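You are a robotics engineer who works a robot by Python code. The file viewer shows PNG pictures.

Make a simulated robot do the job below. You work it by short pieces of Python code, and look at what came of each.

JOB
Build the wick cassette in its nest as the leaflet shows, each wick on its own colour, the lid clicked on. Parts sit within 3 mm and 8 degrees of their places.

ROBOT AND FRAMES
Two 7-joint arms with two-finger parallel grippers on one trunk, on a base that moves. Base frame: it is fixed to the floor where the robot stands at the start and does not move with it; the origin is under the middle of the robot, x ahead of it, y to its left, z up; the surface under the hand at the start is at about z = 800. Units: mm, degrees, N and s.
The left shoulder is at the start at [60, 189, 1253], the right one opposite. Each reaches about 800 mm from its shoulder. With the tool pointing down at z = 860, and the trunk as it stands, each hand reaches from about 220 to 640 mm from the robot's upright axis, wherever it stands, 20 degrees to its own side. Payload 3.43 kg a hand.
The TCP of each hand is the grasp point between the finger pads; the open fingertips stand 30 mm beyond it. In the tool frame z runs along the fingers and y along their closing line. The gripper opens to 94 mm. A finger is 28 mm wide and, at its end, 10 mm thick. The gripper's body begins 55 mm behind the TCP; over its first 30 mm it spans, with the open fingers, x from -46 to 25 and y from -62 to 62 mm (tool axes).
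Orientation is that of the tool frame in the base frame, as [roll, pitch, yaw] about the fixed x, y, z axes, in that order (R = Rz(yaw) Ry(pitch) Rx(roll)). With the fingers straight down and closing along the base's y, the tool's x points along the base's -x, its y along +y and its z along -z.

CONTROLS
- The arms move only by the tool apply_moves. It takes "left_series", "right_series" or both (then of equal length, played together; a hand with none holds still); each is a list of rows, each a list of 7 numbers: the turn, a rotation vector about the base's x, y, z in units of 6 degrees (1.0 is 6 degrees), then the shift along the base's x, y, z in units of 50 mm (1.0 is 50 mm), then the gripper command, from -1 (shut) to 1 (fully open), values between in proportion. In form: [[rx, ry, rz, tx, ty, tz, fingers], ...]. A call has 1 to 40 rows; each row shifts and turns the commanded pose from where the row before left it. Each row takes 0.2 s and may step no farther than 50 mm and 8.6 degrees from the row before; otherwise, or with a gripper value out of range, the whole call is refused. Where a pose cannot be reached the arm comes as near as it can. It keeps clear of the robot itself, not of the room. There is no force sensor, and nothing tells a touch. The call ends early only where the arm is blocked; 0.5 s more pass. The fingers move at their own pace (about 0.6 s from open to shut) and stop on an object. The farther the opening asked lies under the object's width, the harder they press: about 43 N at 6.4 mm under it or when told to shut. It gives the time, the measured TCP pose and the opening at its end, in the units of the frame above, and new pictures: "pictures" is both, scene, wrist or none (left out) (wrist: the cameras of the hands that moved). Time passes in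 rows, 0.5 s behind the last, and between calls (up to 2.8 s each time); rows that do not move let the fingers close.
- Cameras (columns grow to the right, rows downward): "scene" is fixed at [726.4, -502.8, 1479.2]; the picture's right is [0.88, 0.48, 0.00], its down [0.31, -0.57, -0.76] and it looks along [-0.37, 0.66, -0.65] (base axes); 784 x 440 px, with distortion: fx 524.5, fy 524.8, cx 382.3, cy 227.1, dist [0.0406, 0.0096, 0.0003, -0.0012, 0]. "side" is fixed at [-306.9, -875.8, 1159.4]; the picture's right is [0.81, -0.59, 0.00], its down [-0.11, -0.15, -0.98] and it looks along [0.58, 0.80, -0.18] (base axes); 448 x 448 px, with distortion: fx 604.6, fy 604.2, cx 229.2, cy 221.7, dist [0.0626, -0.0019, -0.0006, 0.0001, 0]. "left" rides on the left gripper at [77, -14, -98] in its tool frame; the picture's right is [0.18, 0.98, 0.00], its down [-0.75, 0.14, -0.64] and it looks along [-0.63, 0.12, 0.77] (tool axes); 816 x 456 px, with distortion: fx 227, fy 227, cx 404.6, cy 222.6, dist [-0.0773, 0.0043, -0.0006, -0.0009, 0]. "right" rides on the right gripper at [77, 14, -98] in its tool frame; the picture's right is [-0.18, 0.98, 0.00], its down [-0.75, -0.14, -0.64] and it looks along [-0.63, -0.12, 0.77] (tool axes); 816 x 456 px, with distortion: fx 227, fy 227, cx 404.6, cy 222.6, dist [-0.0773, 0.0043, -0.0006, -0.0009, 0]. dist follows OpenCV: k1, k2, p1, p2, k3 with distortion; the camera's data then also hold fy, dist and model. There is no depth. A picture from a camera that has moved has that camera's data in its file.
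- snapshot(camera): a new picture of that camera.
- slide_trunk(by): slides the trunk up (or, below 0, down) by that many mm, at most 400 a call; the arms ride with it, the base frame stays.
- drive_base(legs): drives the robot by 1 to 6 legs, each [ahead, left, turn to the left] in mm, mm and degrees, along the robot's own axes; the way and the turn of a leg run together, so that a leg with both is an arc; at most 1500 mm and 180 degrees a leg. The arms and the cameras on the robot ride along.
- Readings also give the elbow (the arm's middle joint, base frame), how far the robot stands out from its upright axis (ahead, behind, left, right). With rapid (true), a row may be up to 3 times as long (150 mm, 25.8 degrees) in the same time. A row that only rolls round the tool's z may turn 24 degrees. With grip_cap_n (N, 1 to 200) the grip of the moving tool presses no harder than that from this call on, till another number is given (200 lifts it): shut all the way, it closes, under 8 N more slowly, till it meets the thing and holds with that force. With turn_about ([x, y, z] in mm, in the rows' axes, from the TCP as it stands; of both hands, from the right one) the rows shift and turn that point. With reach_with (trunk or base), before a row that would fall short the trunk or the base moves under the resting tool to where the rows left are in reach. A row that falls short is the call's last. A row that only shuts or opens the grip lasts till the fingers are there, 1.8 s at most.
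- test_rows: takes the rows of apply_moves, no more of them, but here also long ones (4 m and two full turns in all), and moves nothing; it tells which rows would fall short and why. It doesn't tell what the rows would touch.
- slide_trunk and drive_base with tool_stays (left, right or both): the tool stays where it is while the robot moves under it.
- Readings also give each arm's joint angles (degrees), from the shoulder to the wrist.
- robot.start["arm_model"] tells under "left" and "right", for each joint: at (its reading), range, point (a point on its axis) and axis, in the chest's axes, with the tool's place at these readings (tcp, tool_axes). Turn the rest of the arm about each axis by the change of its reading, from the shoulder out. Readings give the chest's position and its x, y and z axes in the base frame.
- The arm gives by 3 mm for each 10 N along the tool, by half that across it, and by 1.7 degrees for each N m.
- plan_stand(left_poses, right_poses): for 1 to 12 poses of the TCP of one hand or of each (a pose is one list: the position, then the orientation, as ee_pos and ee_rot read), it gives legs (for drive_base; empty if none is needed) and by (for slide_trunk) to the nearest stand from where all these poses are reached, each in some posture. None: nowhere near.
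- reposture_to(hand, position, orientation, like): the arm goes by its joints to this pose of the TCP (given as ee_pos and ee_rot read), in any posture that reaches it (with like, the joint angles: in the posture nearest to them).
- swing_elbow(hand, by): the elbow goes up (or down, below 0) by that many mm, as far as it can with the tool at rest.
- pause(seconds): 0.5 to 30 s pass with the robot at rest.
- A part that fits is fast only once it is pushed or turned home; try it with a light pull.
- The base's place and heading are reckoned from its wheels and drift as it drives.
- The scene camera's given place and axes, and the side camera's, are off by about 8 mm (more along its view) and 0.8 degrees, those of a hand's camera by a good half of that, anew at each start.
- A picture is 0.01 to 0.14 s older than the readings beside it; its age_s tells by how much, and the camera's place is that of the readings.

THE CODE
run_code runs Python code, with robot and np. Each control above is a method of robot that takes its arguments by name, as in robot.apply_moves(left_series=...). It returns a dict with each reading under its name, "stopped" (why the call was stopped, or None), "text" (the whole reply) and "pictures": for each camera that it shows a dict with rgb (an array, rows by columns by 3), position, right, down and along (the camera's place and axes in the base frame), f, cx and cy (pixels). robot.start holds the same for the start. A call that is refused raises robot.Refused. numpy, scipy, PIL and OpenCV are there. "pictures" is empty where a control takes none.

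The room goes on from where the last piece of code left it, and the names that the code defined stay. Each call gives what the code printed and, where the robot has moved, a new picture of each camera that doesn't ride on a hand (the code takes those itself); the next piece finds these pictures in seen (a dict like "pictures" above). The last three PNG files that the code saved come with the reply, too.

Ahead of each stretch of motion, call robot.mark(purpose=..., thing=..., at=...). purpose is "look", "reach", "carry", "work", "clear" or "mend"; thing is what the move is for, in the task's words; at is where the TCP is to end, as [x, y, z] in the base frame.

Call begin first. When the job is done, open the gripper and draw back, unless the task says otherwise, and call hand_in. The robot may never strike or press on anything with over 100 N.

Request:
begin()

```text
The code runs in /workdir/runs/start0.
time_s: 0.0
left_ee_pos: [396.0, 121.0, 1095.1]
left_ee_rot: [-180.0, 0.0, 180.0]
left_gripper_width: 94.2
left_joint angles: [-11.3, 16.5, 20.5, 111.0, 0.0, 32.1, 11.3]
left_elbow: [225.8, 155.1, 1509.3]
right_ee_pos: [315.5, -153.6, 1115.2]
right_ee_rot: [-179.9, -0.1, -180.0]
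right_gripper_width: 93.9
right_joint angles: [-7.9, -3.1, 29.1, 124.3, 0.0, 29.7, 7.9]
right_elbow: [152.0, -176.0, 1538.3]
trunk travel left (down, up): [-825.0, 165.0]
robot x, y, heading: [3.3, 1.9, -0.2]
stands out: [444.0, 230.0, 266.0, 263.0]
chest position: [1.2, 0.2, 1252.9]
chest axes: [[1.0, 0.0, -0.0011], [0.0, 1.0, 0.0001], [0.0011, -0.0001, 1.0]]
at 0 s; pictures: scene, side
```

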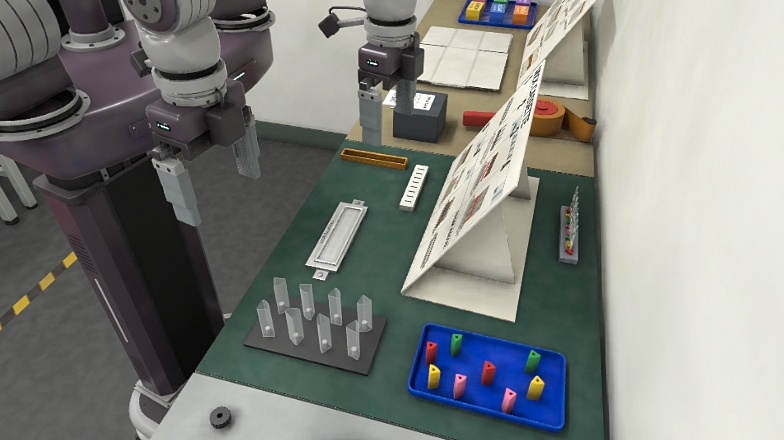

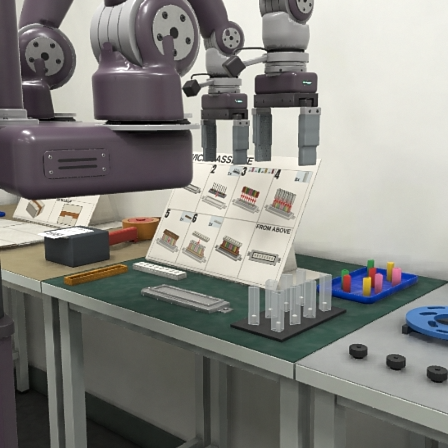

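```python
from PIL import Image
import cv2, json
print(robot.start.keys())
print(robot.start['arm_model'])
P={}
for c in ['left','right','scene','side']:
    r=robot.snapshot(camera=c)
    P[c]=r['pictures'][c]
    print(c,{k:v for k,v in P[c].items() if k!='rgb'})
def save(p,name,s=2,crop=None):
    im=p['rgb'] if isinstance(p,dict) else p
    if crop: im=im[crop[1]:crop[3],crop[0]:crop[2]]
    im=cv2.resize(im,None,fx=s,fy=s,interpolation=cv2.INTER_CUBIC)
    Image.fromarray(im).save(name)
save(P['left'],'l.png');save(P['right'],'r.png');save(P['side'],'s.png',5,(130,140,350,350))
```

```text
dict_keys(['stopped', 'text', 'time_s', 'left_ee_pos', 'left_ee_rot', 'left_gripper_width', 'left_joint angles', 'left_elbow', 'right_ee_pos', 'right_ee_rot', 'right_gripper_width', 'right_joint angles', 'right_elbow', 'trunk travel left (down, up)', 'robot x, y, heading', 'stands out', 'chest position', 'chest axes', 'pictures', 'arm_model'])
{'left': {'at': [-11.32, 16.48, 20.46, 111.0, 0.02, 32.06, 11.3], 'range': [[-129.0, 129.0], [-18.0, 155.0], [-26.0, 95.0], [2.0, 147.0], [-164.0, 164.0], [-115.0, 55.0], [-172.0, 172.0]], 'point': [[58.7, 188.9, -99.6], [58.6, 189.0, 0.4], [102.6, 180.1, 152.7], [223.2, 156.0, 258.9], [297.2, 141.2, 204.1], [393.1, 122.0, 48.3], [393.1, 122.0, -21.7]], 'axis': [[-0.0011, 0.0001, 1.0], [0.1963, 0.9805, 0.0001], [0.1963, 0.9805, 0.0001], [0.1963, 0.9805, 0.0001], [-0.5214, 0.1043, 0.8469], [0.196, 0.9806, -0.0001], [-0.0011, 0.0003, 1.0]], 'slides': [False, False, False, False, False, False, False], 'tcp': [393.3, 121.9, -156.7], 'tool_axes': [[-1.0, 0.0001, -0.0011], [0.0001, 1.0, -0.0003], [0.0011, -0.0003, -1.0]]}, 'right': {'at': [-7.92, -3.15, 29.12, 124.34, -0.02, 29.69, 7.94], 'range': [[-129.0, 129.0], [-18.0, 155.0], [-26.0, 95.0],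 [2.0, 147.0], [-164.0, 164.0], [-115.0, 55.0], [-172.0, 172.0]], 'point': [[58.7, -188.7, -99.5], [58.6, -188.7, 0.5], [49.8, -189.9, 159.0], [149.4, -176.0, 286.6], [221.8, -165.9, 228.7], [312.2, -153.4, 69.0], [312.3, -153.4, -1.0]], 'axis': [[0.0011, -0.0001, -1.0], [-0.1379, 0.9905, -0.0002], [-0.1379, 0.9905, -0.0002], [-0.1379, 0.9905, -0.0002], [0.4915, 0.0682, -0.8682], [-0.1381, 0.9904, -0.0004], [0.0012, -0.0002, -1.0]], 'slides': [False, False, False, False, False, False, False], 'tcp': [312.4, -153.4, -136.0], 'tool_axes': [[-1.0, 0.0, -0.0012], [0.0, 1.0, -0.0002], [0.0012, -0.0002, -1.0]]}}
left {'position': array([ 318.8,  107.5, 1191.9]), 'right': array([-1.844e-01,  9.828e-01, -8.000e-04]), 'down': array([0.7541, 0.1419, 0.6413]), 'along': array([ 0.6304,  0.1177, -0.7673]), 'f': 227.0, 'cx': 404.6, 'cy': 222.6, 'fy': 227.0, 'dist': array([-0.0773,  0.0043, -0.0006, -0.0009,  0.    ]), 'model': 'radial', 'age_s': 0.042}
right {'position': array([ 239.1, -137.8, 1214.2]), 'right': array([1.837e-01, 9.830e-01, 7.000e-04]), 'down': array([ 0.7542, -0.1414,  0.6412]), 'along': array([ 0.6304, -0.1173, -0.7673]), 'f': 227.0, 'cx': 404.6, 'cy': 222.6, 'fy': 227.0, 'dist': array([-0.0773,  0.0043, -0.0006, -0.0009,  0.    ]), 'model': 'radial', 'age_s': 0.028}
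scene {'position': array([ 726.4, -502.8, 1479.2]), 'right': array([0.8761, 0.4822, 0.    ]), 'down': array([ 0.3147, -0.5717, -0.7577]), 'along': array([-0.3654,  0.6638, -0.6526]), 'f': 524.5, 'cx': 382.3, 'cy': 227.1, 'fy': 524.8, 'dist': array([ 0.0406,  0.0096,  0.0003, -0.0012,  0.    ]), 'model': 'radial', 'age_s': 0.103}
side {'position': array([-306.9, -875.8, 1159.4]), 'right': array([ 0.809 , -0.5878,  0.    ]), 'down': array([-0.1061, -0.146 , -0.9836]), 'along': array([ 0.5782,  0.7957, -0.1804]), 'f': 604.6, 'cx': 229.2, 'cy': 221.7, 'fy': 604.2, 'dist': array([ 0.0626, -0.0019, -0.0006,  0.0001,  0.    ]), 'model': 'radial', 'age_s': 0.092}
at 0 s; pictures: l.png, r.png, s.png
```

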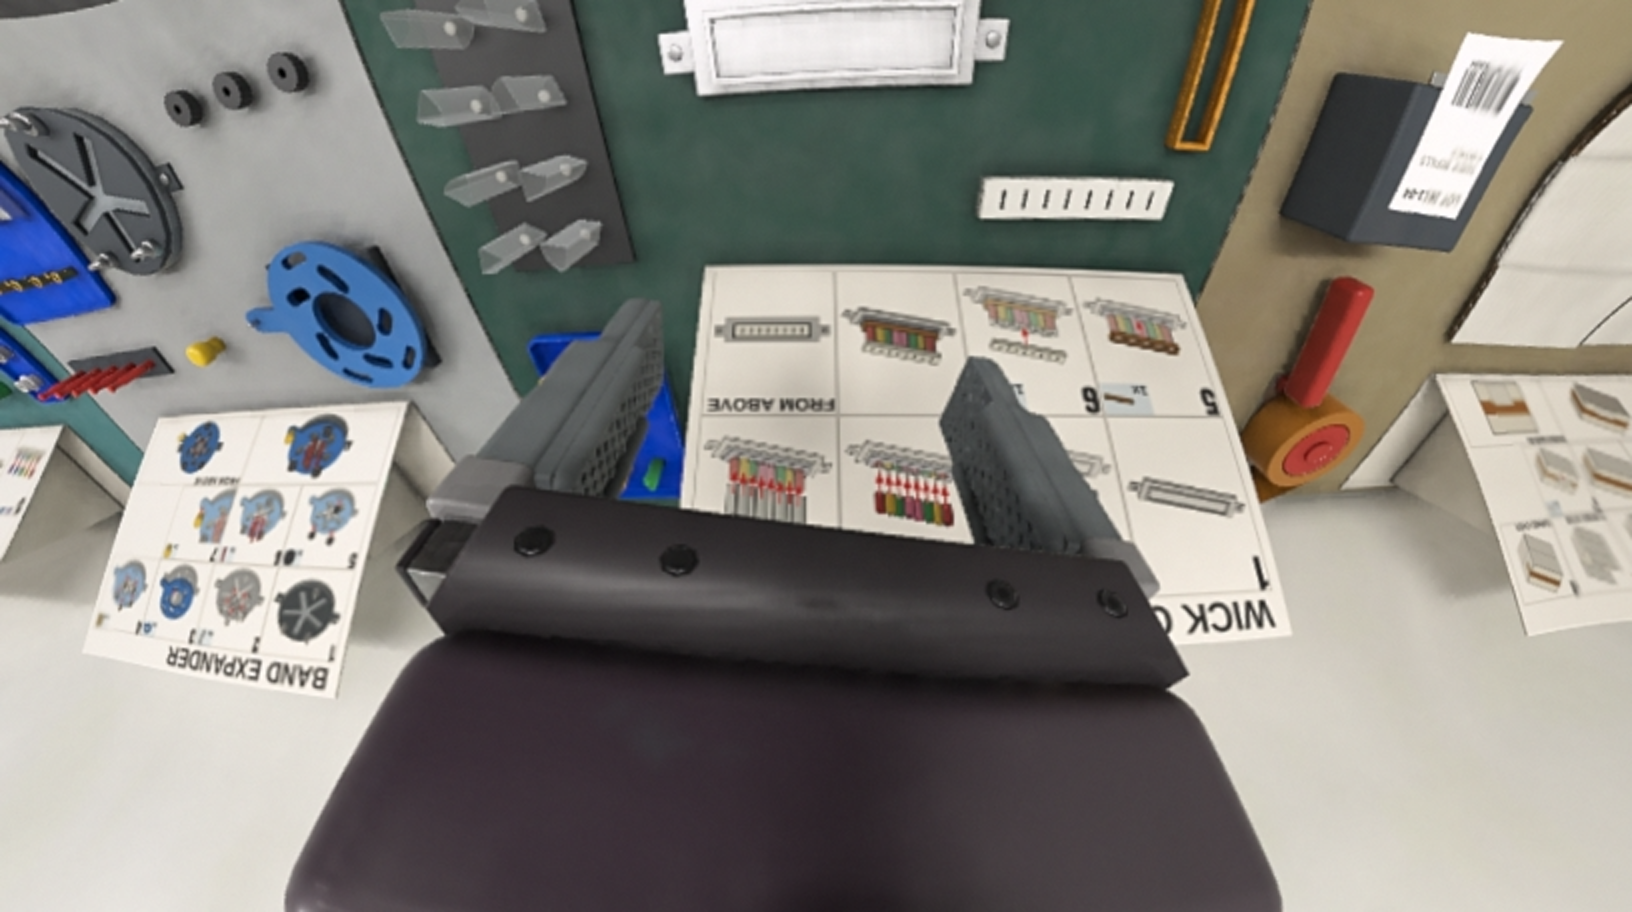

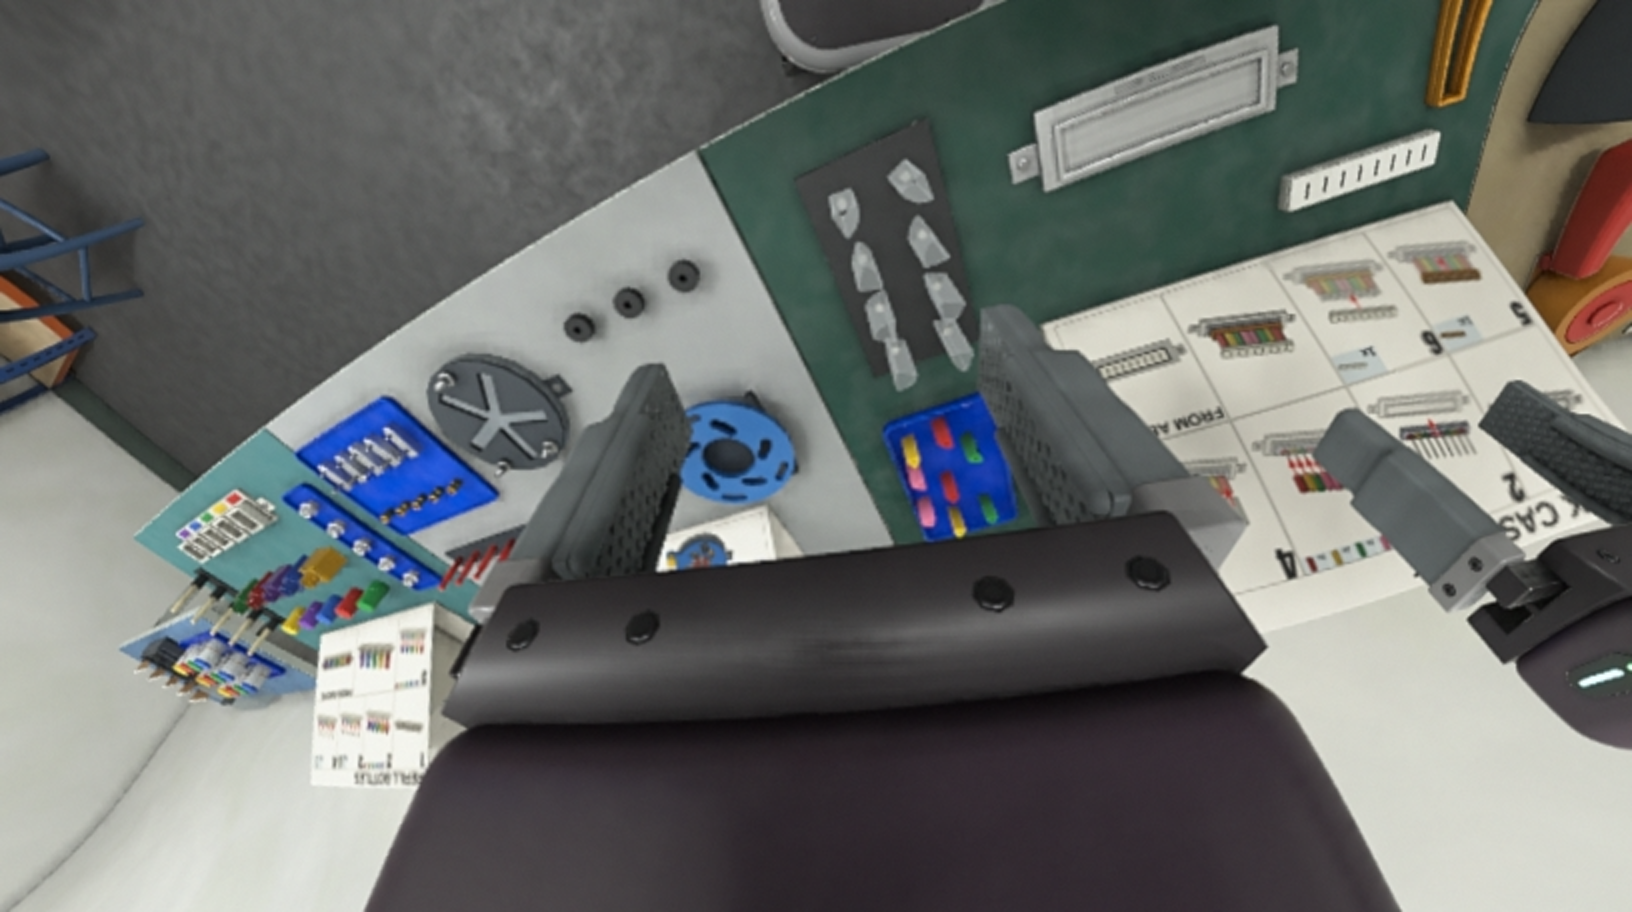

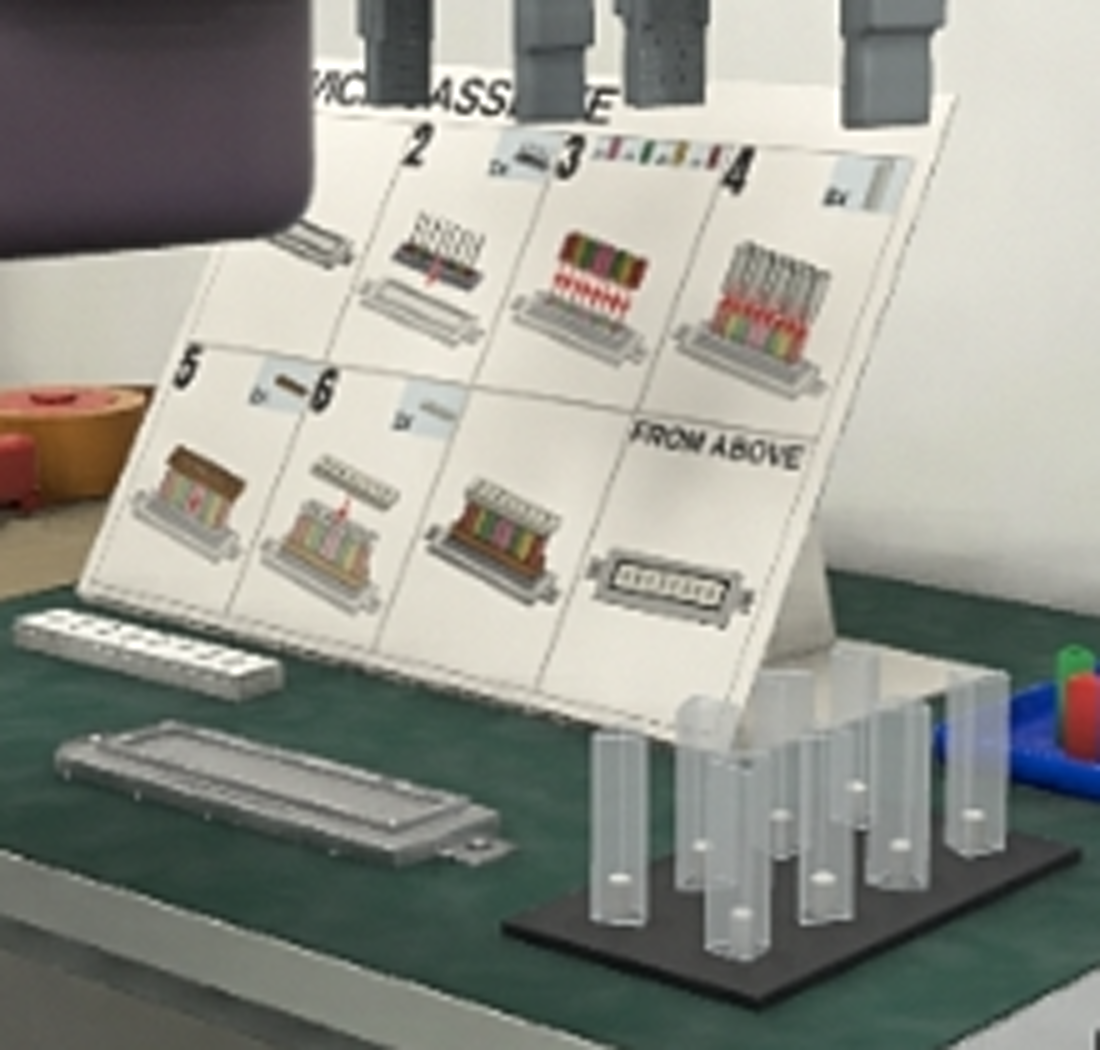

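```python
def snap(c,n=1):
    ps=[robot.snapshot(camera=c)['pictures'][c] for i in range(n)]
    p=dict(ps[-1]); p['rgb']=np.mean([q['rgb'].astype(float) for q in ps],0).round().astype(np.uint8)
    return p
S0=snap('scene',6);D0=snap('side',6);L0=snap('left',6);R0=snap('right',6)
save(S0,'a.png',8,(520,170,620,280))
save(S0,'b.png',6,(395,310,580,435))
save(S0,'c.png',5,(230,135,450,385))
```

```text
at 0 s; pictures: a.png, b.png, c.png
```

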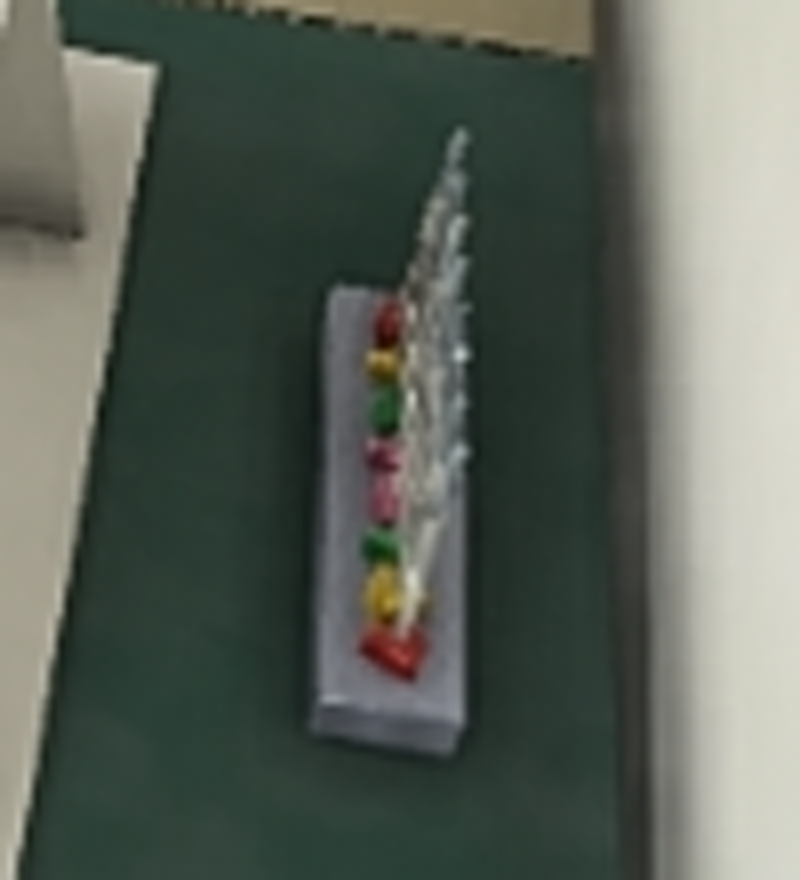

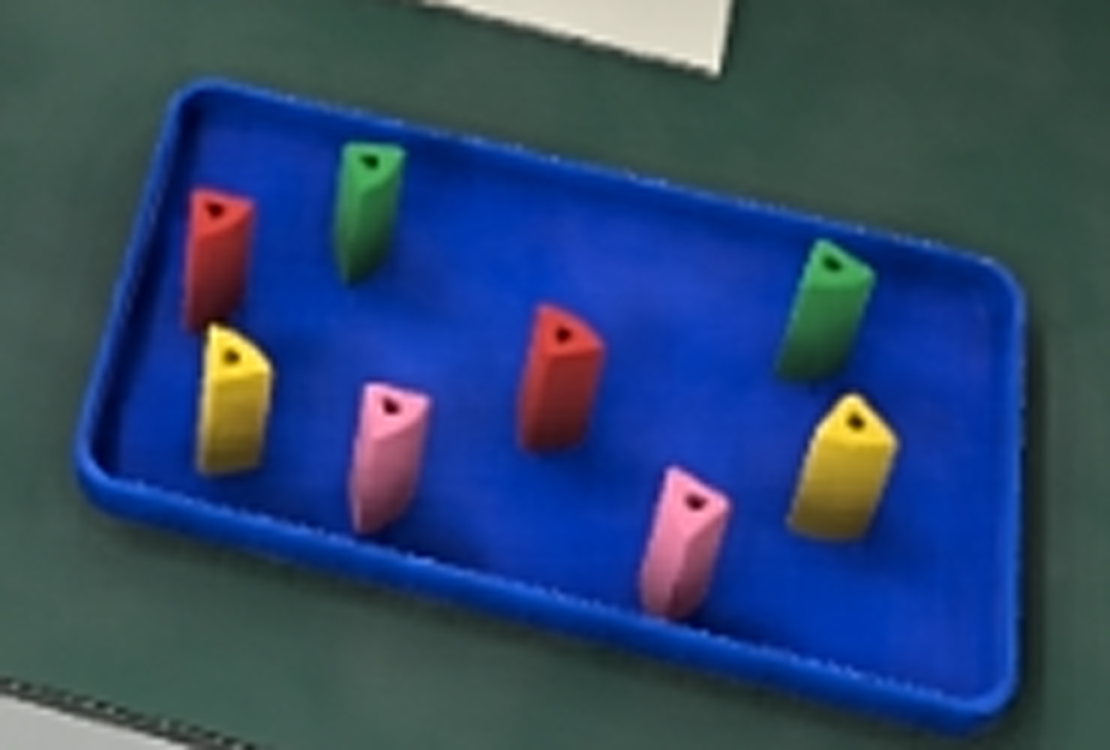

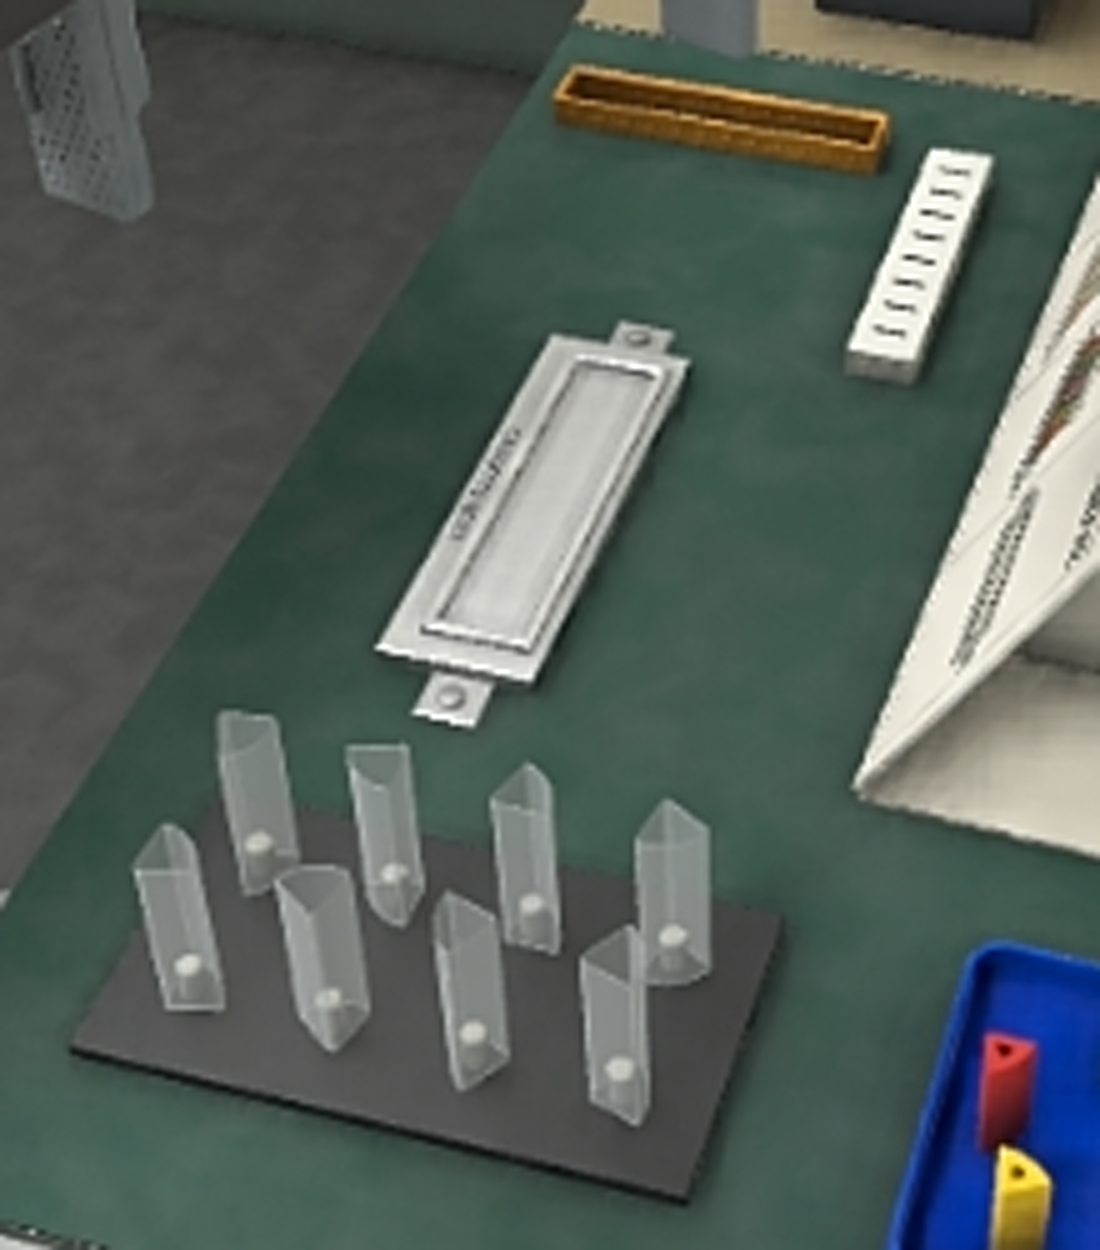

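```python
def saver(p,name,s=2,crop=None):
    im=p['rgb'] if isinstance(p,dict) else p
    if crop: im=im[crop[1]:crop[3],crop[0]:crop[2]]
    im=cv2.resize(im[::-1,::-1].copy(),None,fx=s,fy=s,interpolation=cv2.INTER_CUBIC)
    Image.fromarray(im).save(name)
saver(L0,'a.png',5,(330,125,650,290))
saver(R0,'b.png',6,(520,95,790,300))
saver(L0,'c.png',5,(180,0,510,145))
```

```text
at 0 s; pictures: a.png, b.png, c.png
```

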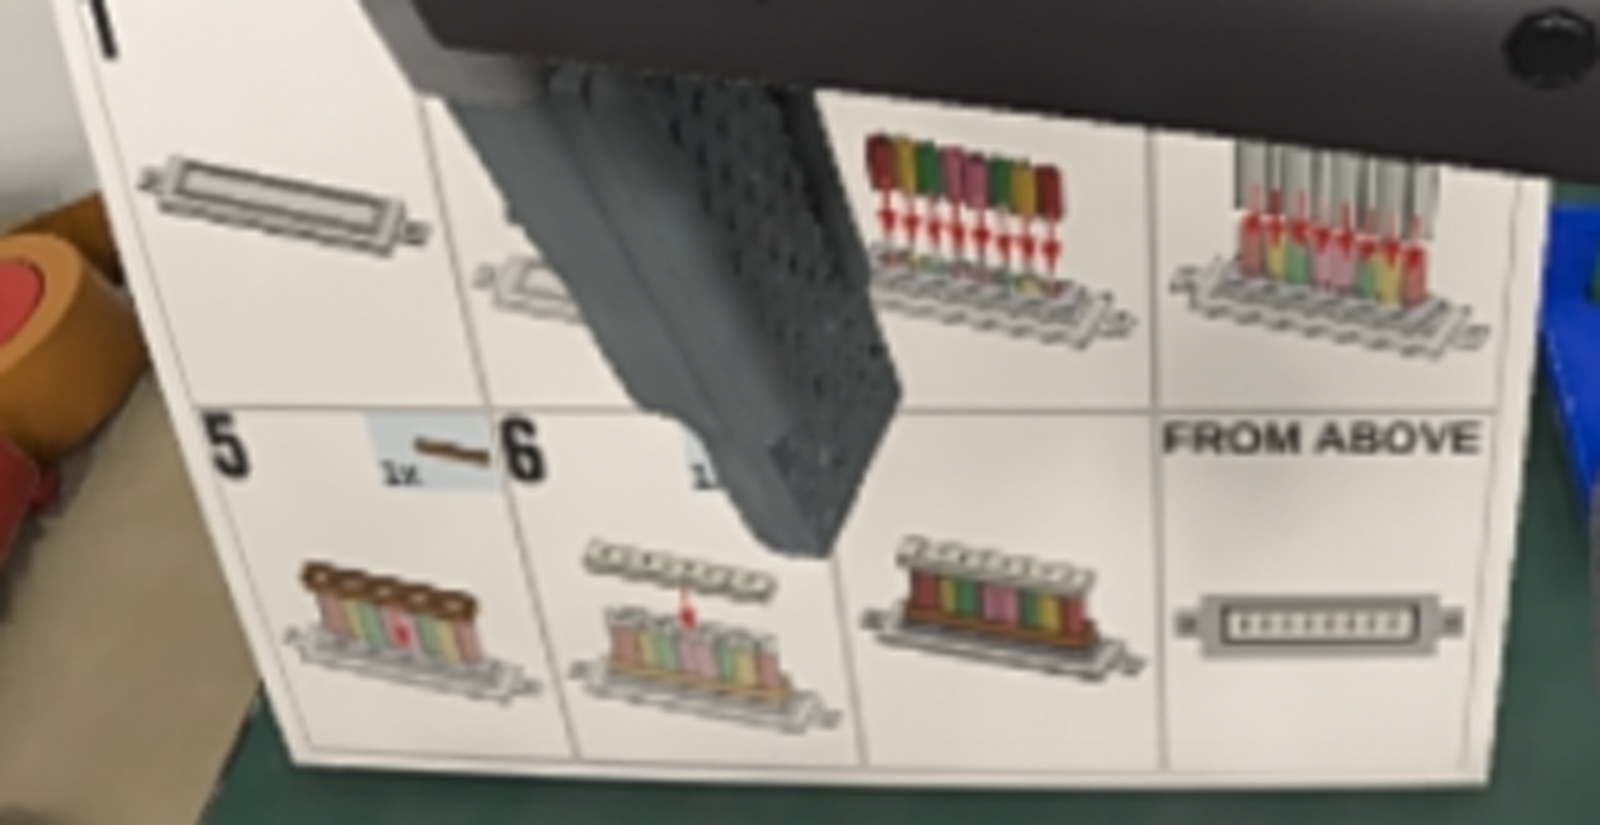

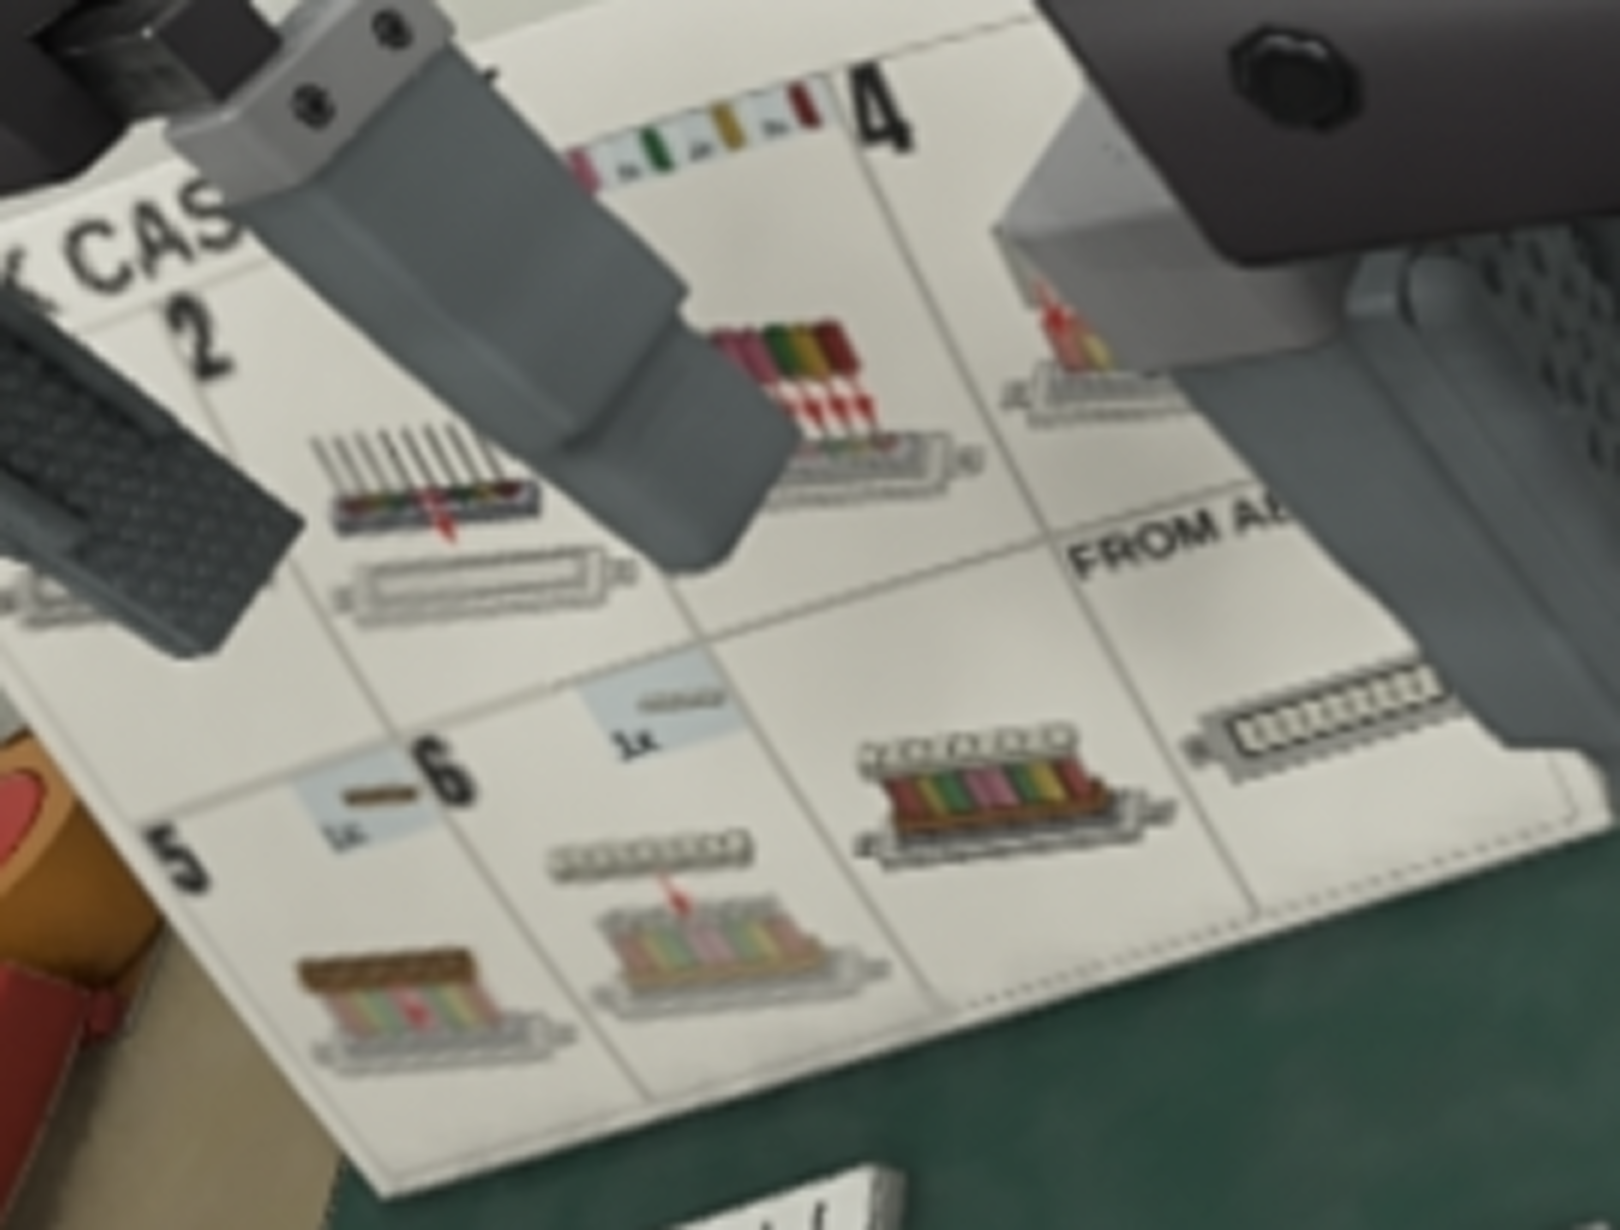

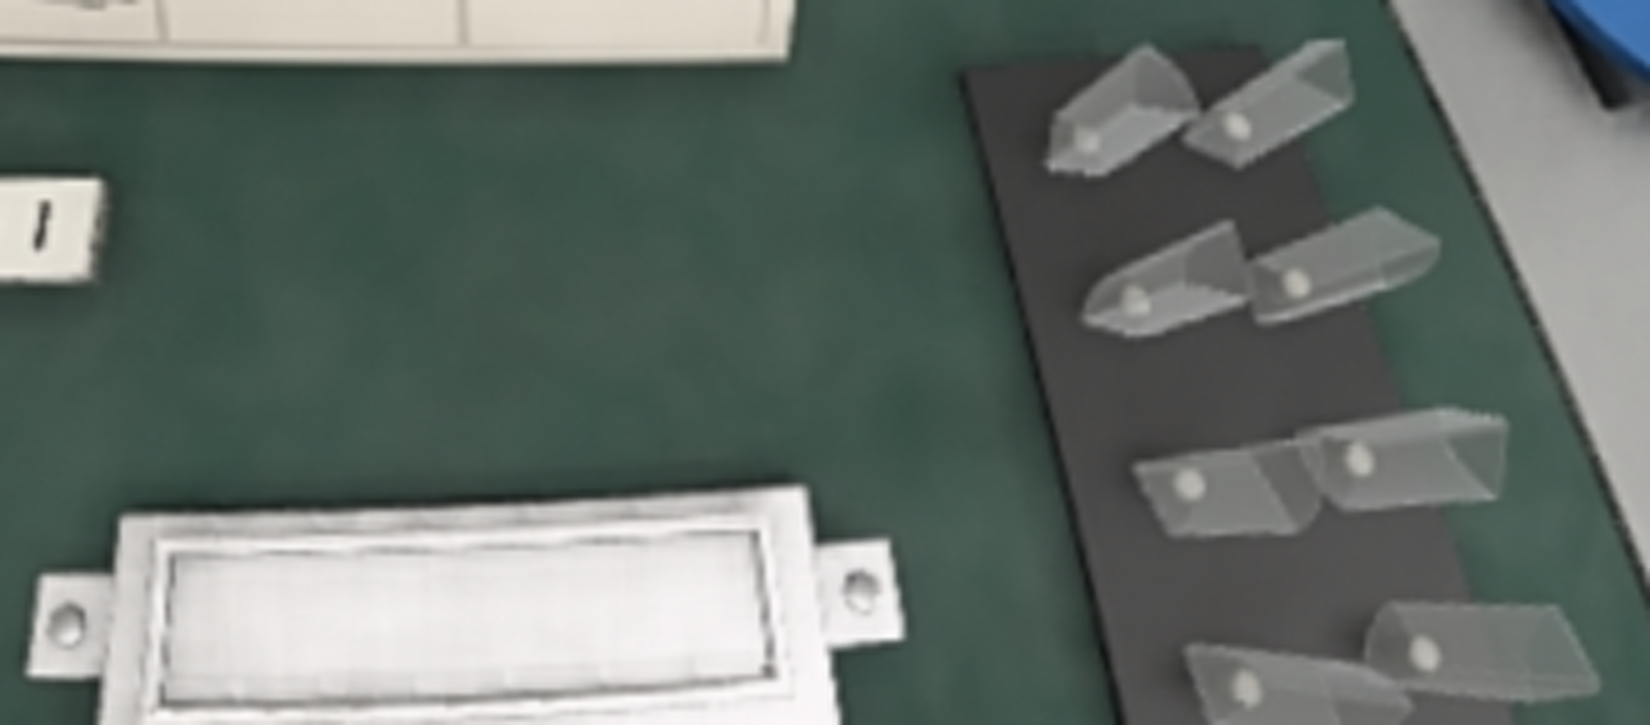

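```python
from scipy.spatial.transform import Rotation as Rot
from scipy.optimize import least_squares
np.set_printoptions(precision=2,suppress=True,linewidth=150)
def camR(p):
    M=np.array([p['right'],p['down'],p['along']]).T
    u,s,vt=np.linalg.svd(M); return u@vt
def Kmat(p): return np.array([[p['f'],0,p['cx']],[0,p.get('fy',p['f']),p['cy']],[0,0,1.]])
def proj(p,X):
    X=np.atleast_2d(np.array(X,float)); c=(X-p['position'])@camR(p)
    x=c[:,0]/c[:,2];y=c[:,1]/c[:,2];k1,k2,p1,p2,k3=p['dist'];r2=x*x+y*y
    d=1+k1*r2+k2*r2*r2+k3*r2**3
    xd=x*d+2*p1*x*y+p2*(r2+2*x*x);yd=y*d+p1*(r2+2*y*y)+2*p2*x*y
    return np.c_[xd*p['f']+p['cx'],yd*p.get('fy',p['f'])+p['cy']]
def ray(p,uv):
    uv=np.atleast_2d(np.array(uv,float))
    n=cv2.undistortPointsIter(uv.reshape(-1,1,2),Kmat(p),np.array(p['dist'],float),None,None,(cv2.TERM_CRITERIA_COUNT|cv2.TERM_CRITERIA_EPS,100,1e-9)).reshape(-1,2)
    d=np.c_[n,np.ones(len(n))]@camR(p).T
    return d/np.linalg.norm(d,axis=1)[:,None]
def onz(p,uv,z):
    d=ray(p,uv);t=(z-p['position'][2])/d[:,2]
    return (p['position']+d*t[:,None]).squeeze()
def tri(*obs):
    A=np.zeros((3,3));b=np.zeros(3)
    for p,uv in obs:
        d=ray(p,uv)[0];M=np.eye(3)-np.outer(d,d);A+=M;b+=M@p['position']
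    X=np.linalg.solve(A,b)
    return X,[np.round(proj(p,X)[0]-uv,1).tolist() for p,uv in obs]
def zoom(p,name,crop,s=6,pts=None,lines=None,grid=10,gain=None):
    im=p['rgb'][crop[1]:crop[3],crop[0]:crop[2]]
    if gain: im=np.clip((im.astype(float)-gain[0])*gain[1],0,255).astype(np.uint8)
    im=cv2.resize(im,None,fx=s,fy=s,interpolation=cv2.INTER_CUBIC).copy()
    def T(q): return (int(round((q[0]-crop[0]+.5)*s-.5)),int(round((q[1]-crop[1]+.5)*s-.5)))
    if grid:
        for u in range((crop[0]//grid+1)*grid,crop[2],grid):
            x=T((u,0))[0];cv2.line(im,(x,0),(x,8),(255,255,0),1);cv2.putText(im,str(u),(x-12,20),0,.38,(255,255,0),1)
        for v in range((crop[1]//grid+1)*grid,crop[3],grid):
            y=T((0,v))[1];cv2.line(im,(0,y),(8,y),(255,255,0),1);cv2.putText(im,str(v),(10,y+4),0,.38,(255,255,0),1)
    if pts is not None:
        for q in pts: cv2.drawMarker(im,T(q),(255,0,255),cv2.MARKER_CROSS,9,1)
    if lines is not None:
        for l in lines: cv2.polylines(im,[np.array([T(q) for q in l],np.int32)],False,(0,255,255),1,cv2.LINE_AA)
    if name: Image.fromarray(im).save(name)
    return im
# nest bolts
print(tri((S0,(357.3,202.3)),(L0,(496.3,19.3)),(R0,(643.5,34))))
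print(tri((S0,(319.5,274.3)),(L0,(337.2,26.3)),(R0,(511.3,81))))
for n,uv,z in [('base near',(568.5,261.5),800),('base far',(568.5,206),812),('leaf corner',(401,293),800),('leaf foot',(515,322),800),('leaf foot far',(539,178),800),('wall',(600,300),800),('wall',(594,177),800),('frame',(341,157),800),('frame',(405,169),800),('lid',(406,210),800),('lid',(422,166),812),('tray',(408,390),815),('tray',(563,430),815),('tray',(565,354),815),('tray',(426,323),815),('edge',(194,373),800),('edge',(345,140),800)]:
    print(n,onz(S0,uv,z))
print(tri((S0,(545,60)),(D0,(321.5,159))))
```

```text
(array([269.15, 220.75, 814.39]), [[-0.1, -1.3], [0.7, 1.1], [-2.6, -0.0]])
(array([315.53,  16.43, 809.28]), [[1.0, -1.3], [0.5, -0.1], [-2.2, -0.2]])
base near [692.4 268.3 800. ]
base far [653.26 416.35 812.  ]
leaf corner [458.73  50.65 800.  ]
leaf foot [650.91  84.57 800.  ]
leaf foot far [570.29 501.89 800.  ]
wall [761.62 200.4  800.  ]
wall [675.36 563.5  800.  ]
frame [139.87 361.98 800.  ]
frame [293.75 390.4  800.  ]
lid [362.91 258.95 800.  ]
lid [329.57 403.65 812.  ]
tray [ 557.69 -120.32  815.  ]
tray [764.36 -73.1  815.  ]
tray [737.12  49.12 815.  ]
tray [528.99   0.82 815.  ]
edge [ 261.05 -238.55  800.  ]
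edge [108.15 430.71 800.  ]
(array([ 620.4 ,  112.26, 1133.16]), [[-3.3, 70.9], [-14.9, -36.3]])
at 0 s; pictures: none, as the robot has not moved
```

```python
zoom(D0,'a.png',(0,100,448,448),3,grid=20)
zoom(S0,'b.png',(0,0,400,440),3,grid=20,gain=(0,1.6))
zoom(R0,'c.png',(330,0,620,200),5,grid=20,gain=(0,1.3))
TH=np.radians(12.8)
def uv(X): 
    X=np.array(X,float);c,s=np.cos(TH),np.sin(TH)
    return np.stack([X[...,0]*c+X[...,1]*s,-X[...,0]*s+X[...,1]*c,X[...,2]],-1)
def xy(U):
    U=np.array(U,float);c,s=np.cos(TH),np.sin(TH)
    return np.stack([U[...,0]*c-U[...,1]*s,U[...,0]*s+U[...,1]*c,U[...,2]],-1)
X,e=tri((S0,(517,188)),(D0,(321.5,159)));print(X,uv(X),e)
print(robot.plan_stand(left_poses=[[673,342,835,180,0,102.8],[292,118,845,180,0,102.8]]))
print(robot.plan_stand(right_poses=[[720,-10,860,180,0,180],[292,118,870,180,0,102.8]]))
```

```text
[ 616.2    65.3  1062.87] [ 615.36  -72.84 1062.87] [[0.6, 5.5], [-2.1, -2.7]]
{'stopped': None, 'text': 'legs: [[75.0, 150.0, 0.0], [0.0, 0.0, -30.0]]\nby: 0.0', 'legs': [[75.0, 150.0, 0.0], [0.0, 0.0, -30.0]], 'by': 0.0, 'pictures': {}}
{'stopped': None, 'text': 'legs: [[225.0, 150.0, 0.0], [0.0, 0.0, 15.0]]\nby: 100.0', 'legs': [[225.0, 150.0, 0.0], [0.0, 0.0, 15.0]], 'by': 100.0, 'pictures': {}}
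at 0 s; pictures: scene, side, a.png, b.png, c.png
```

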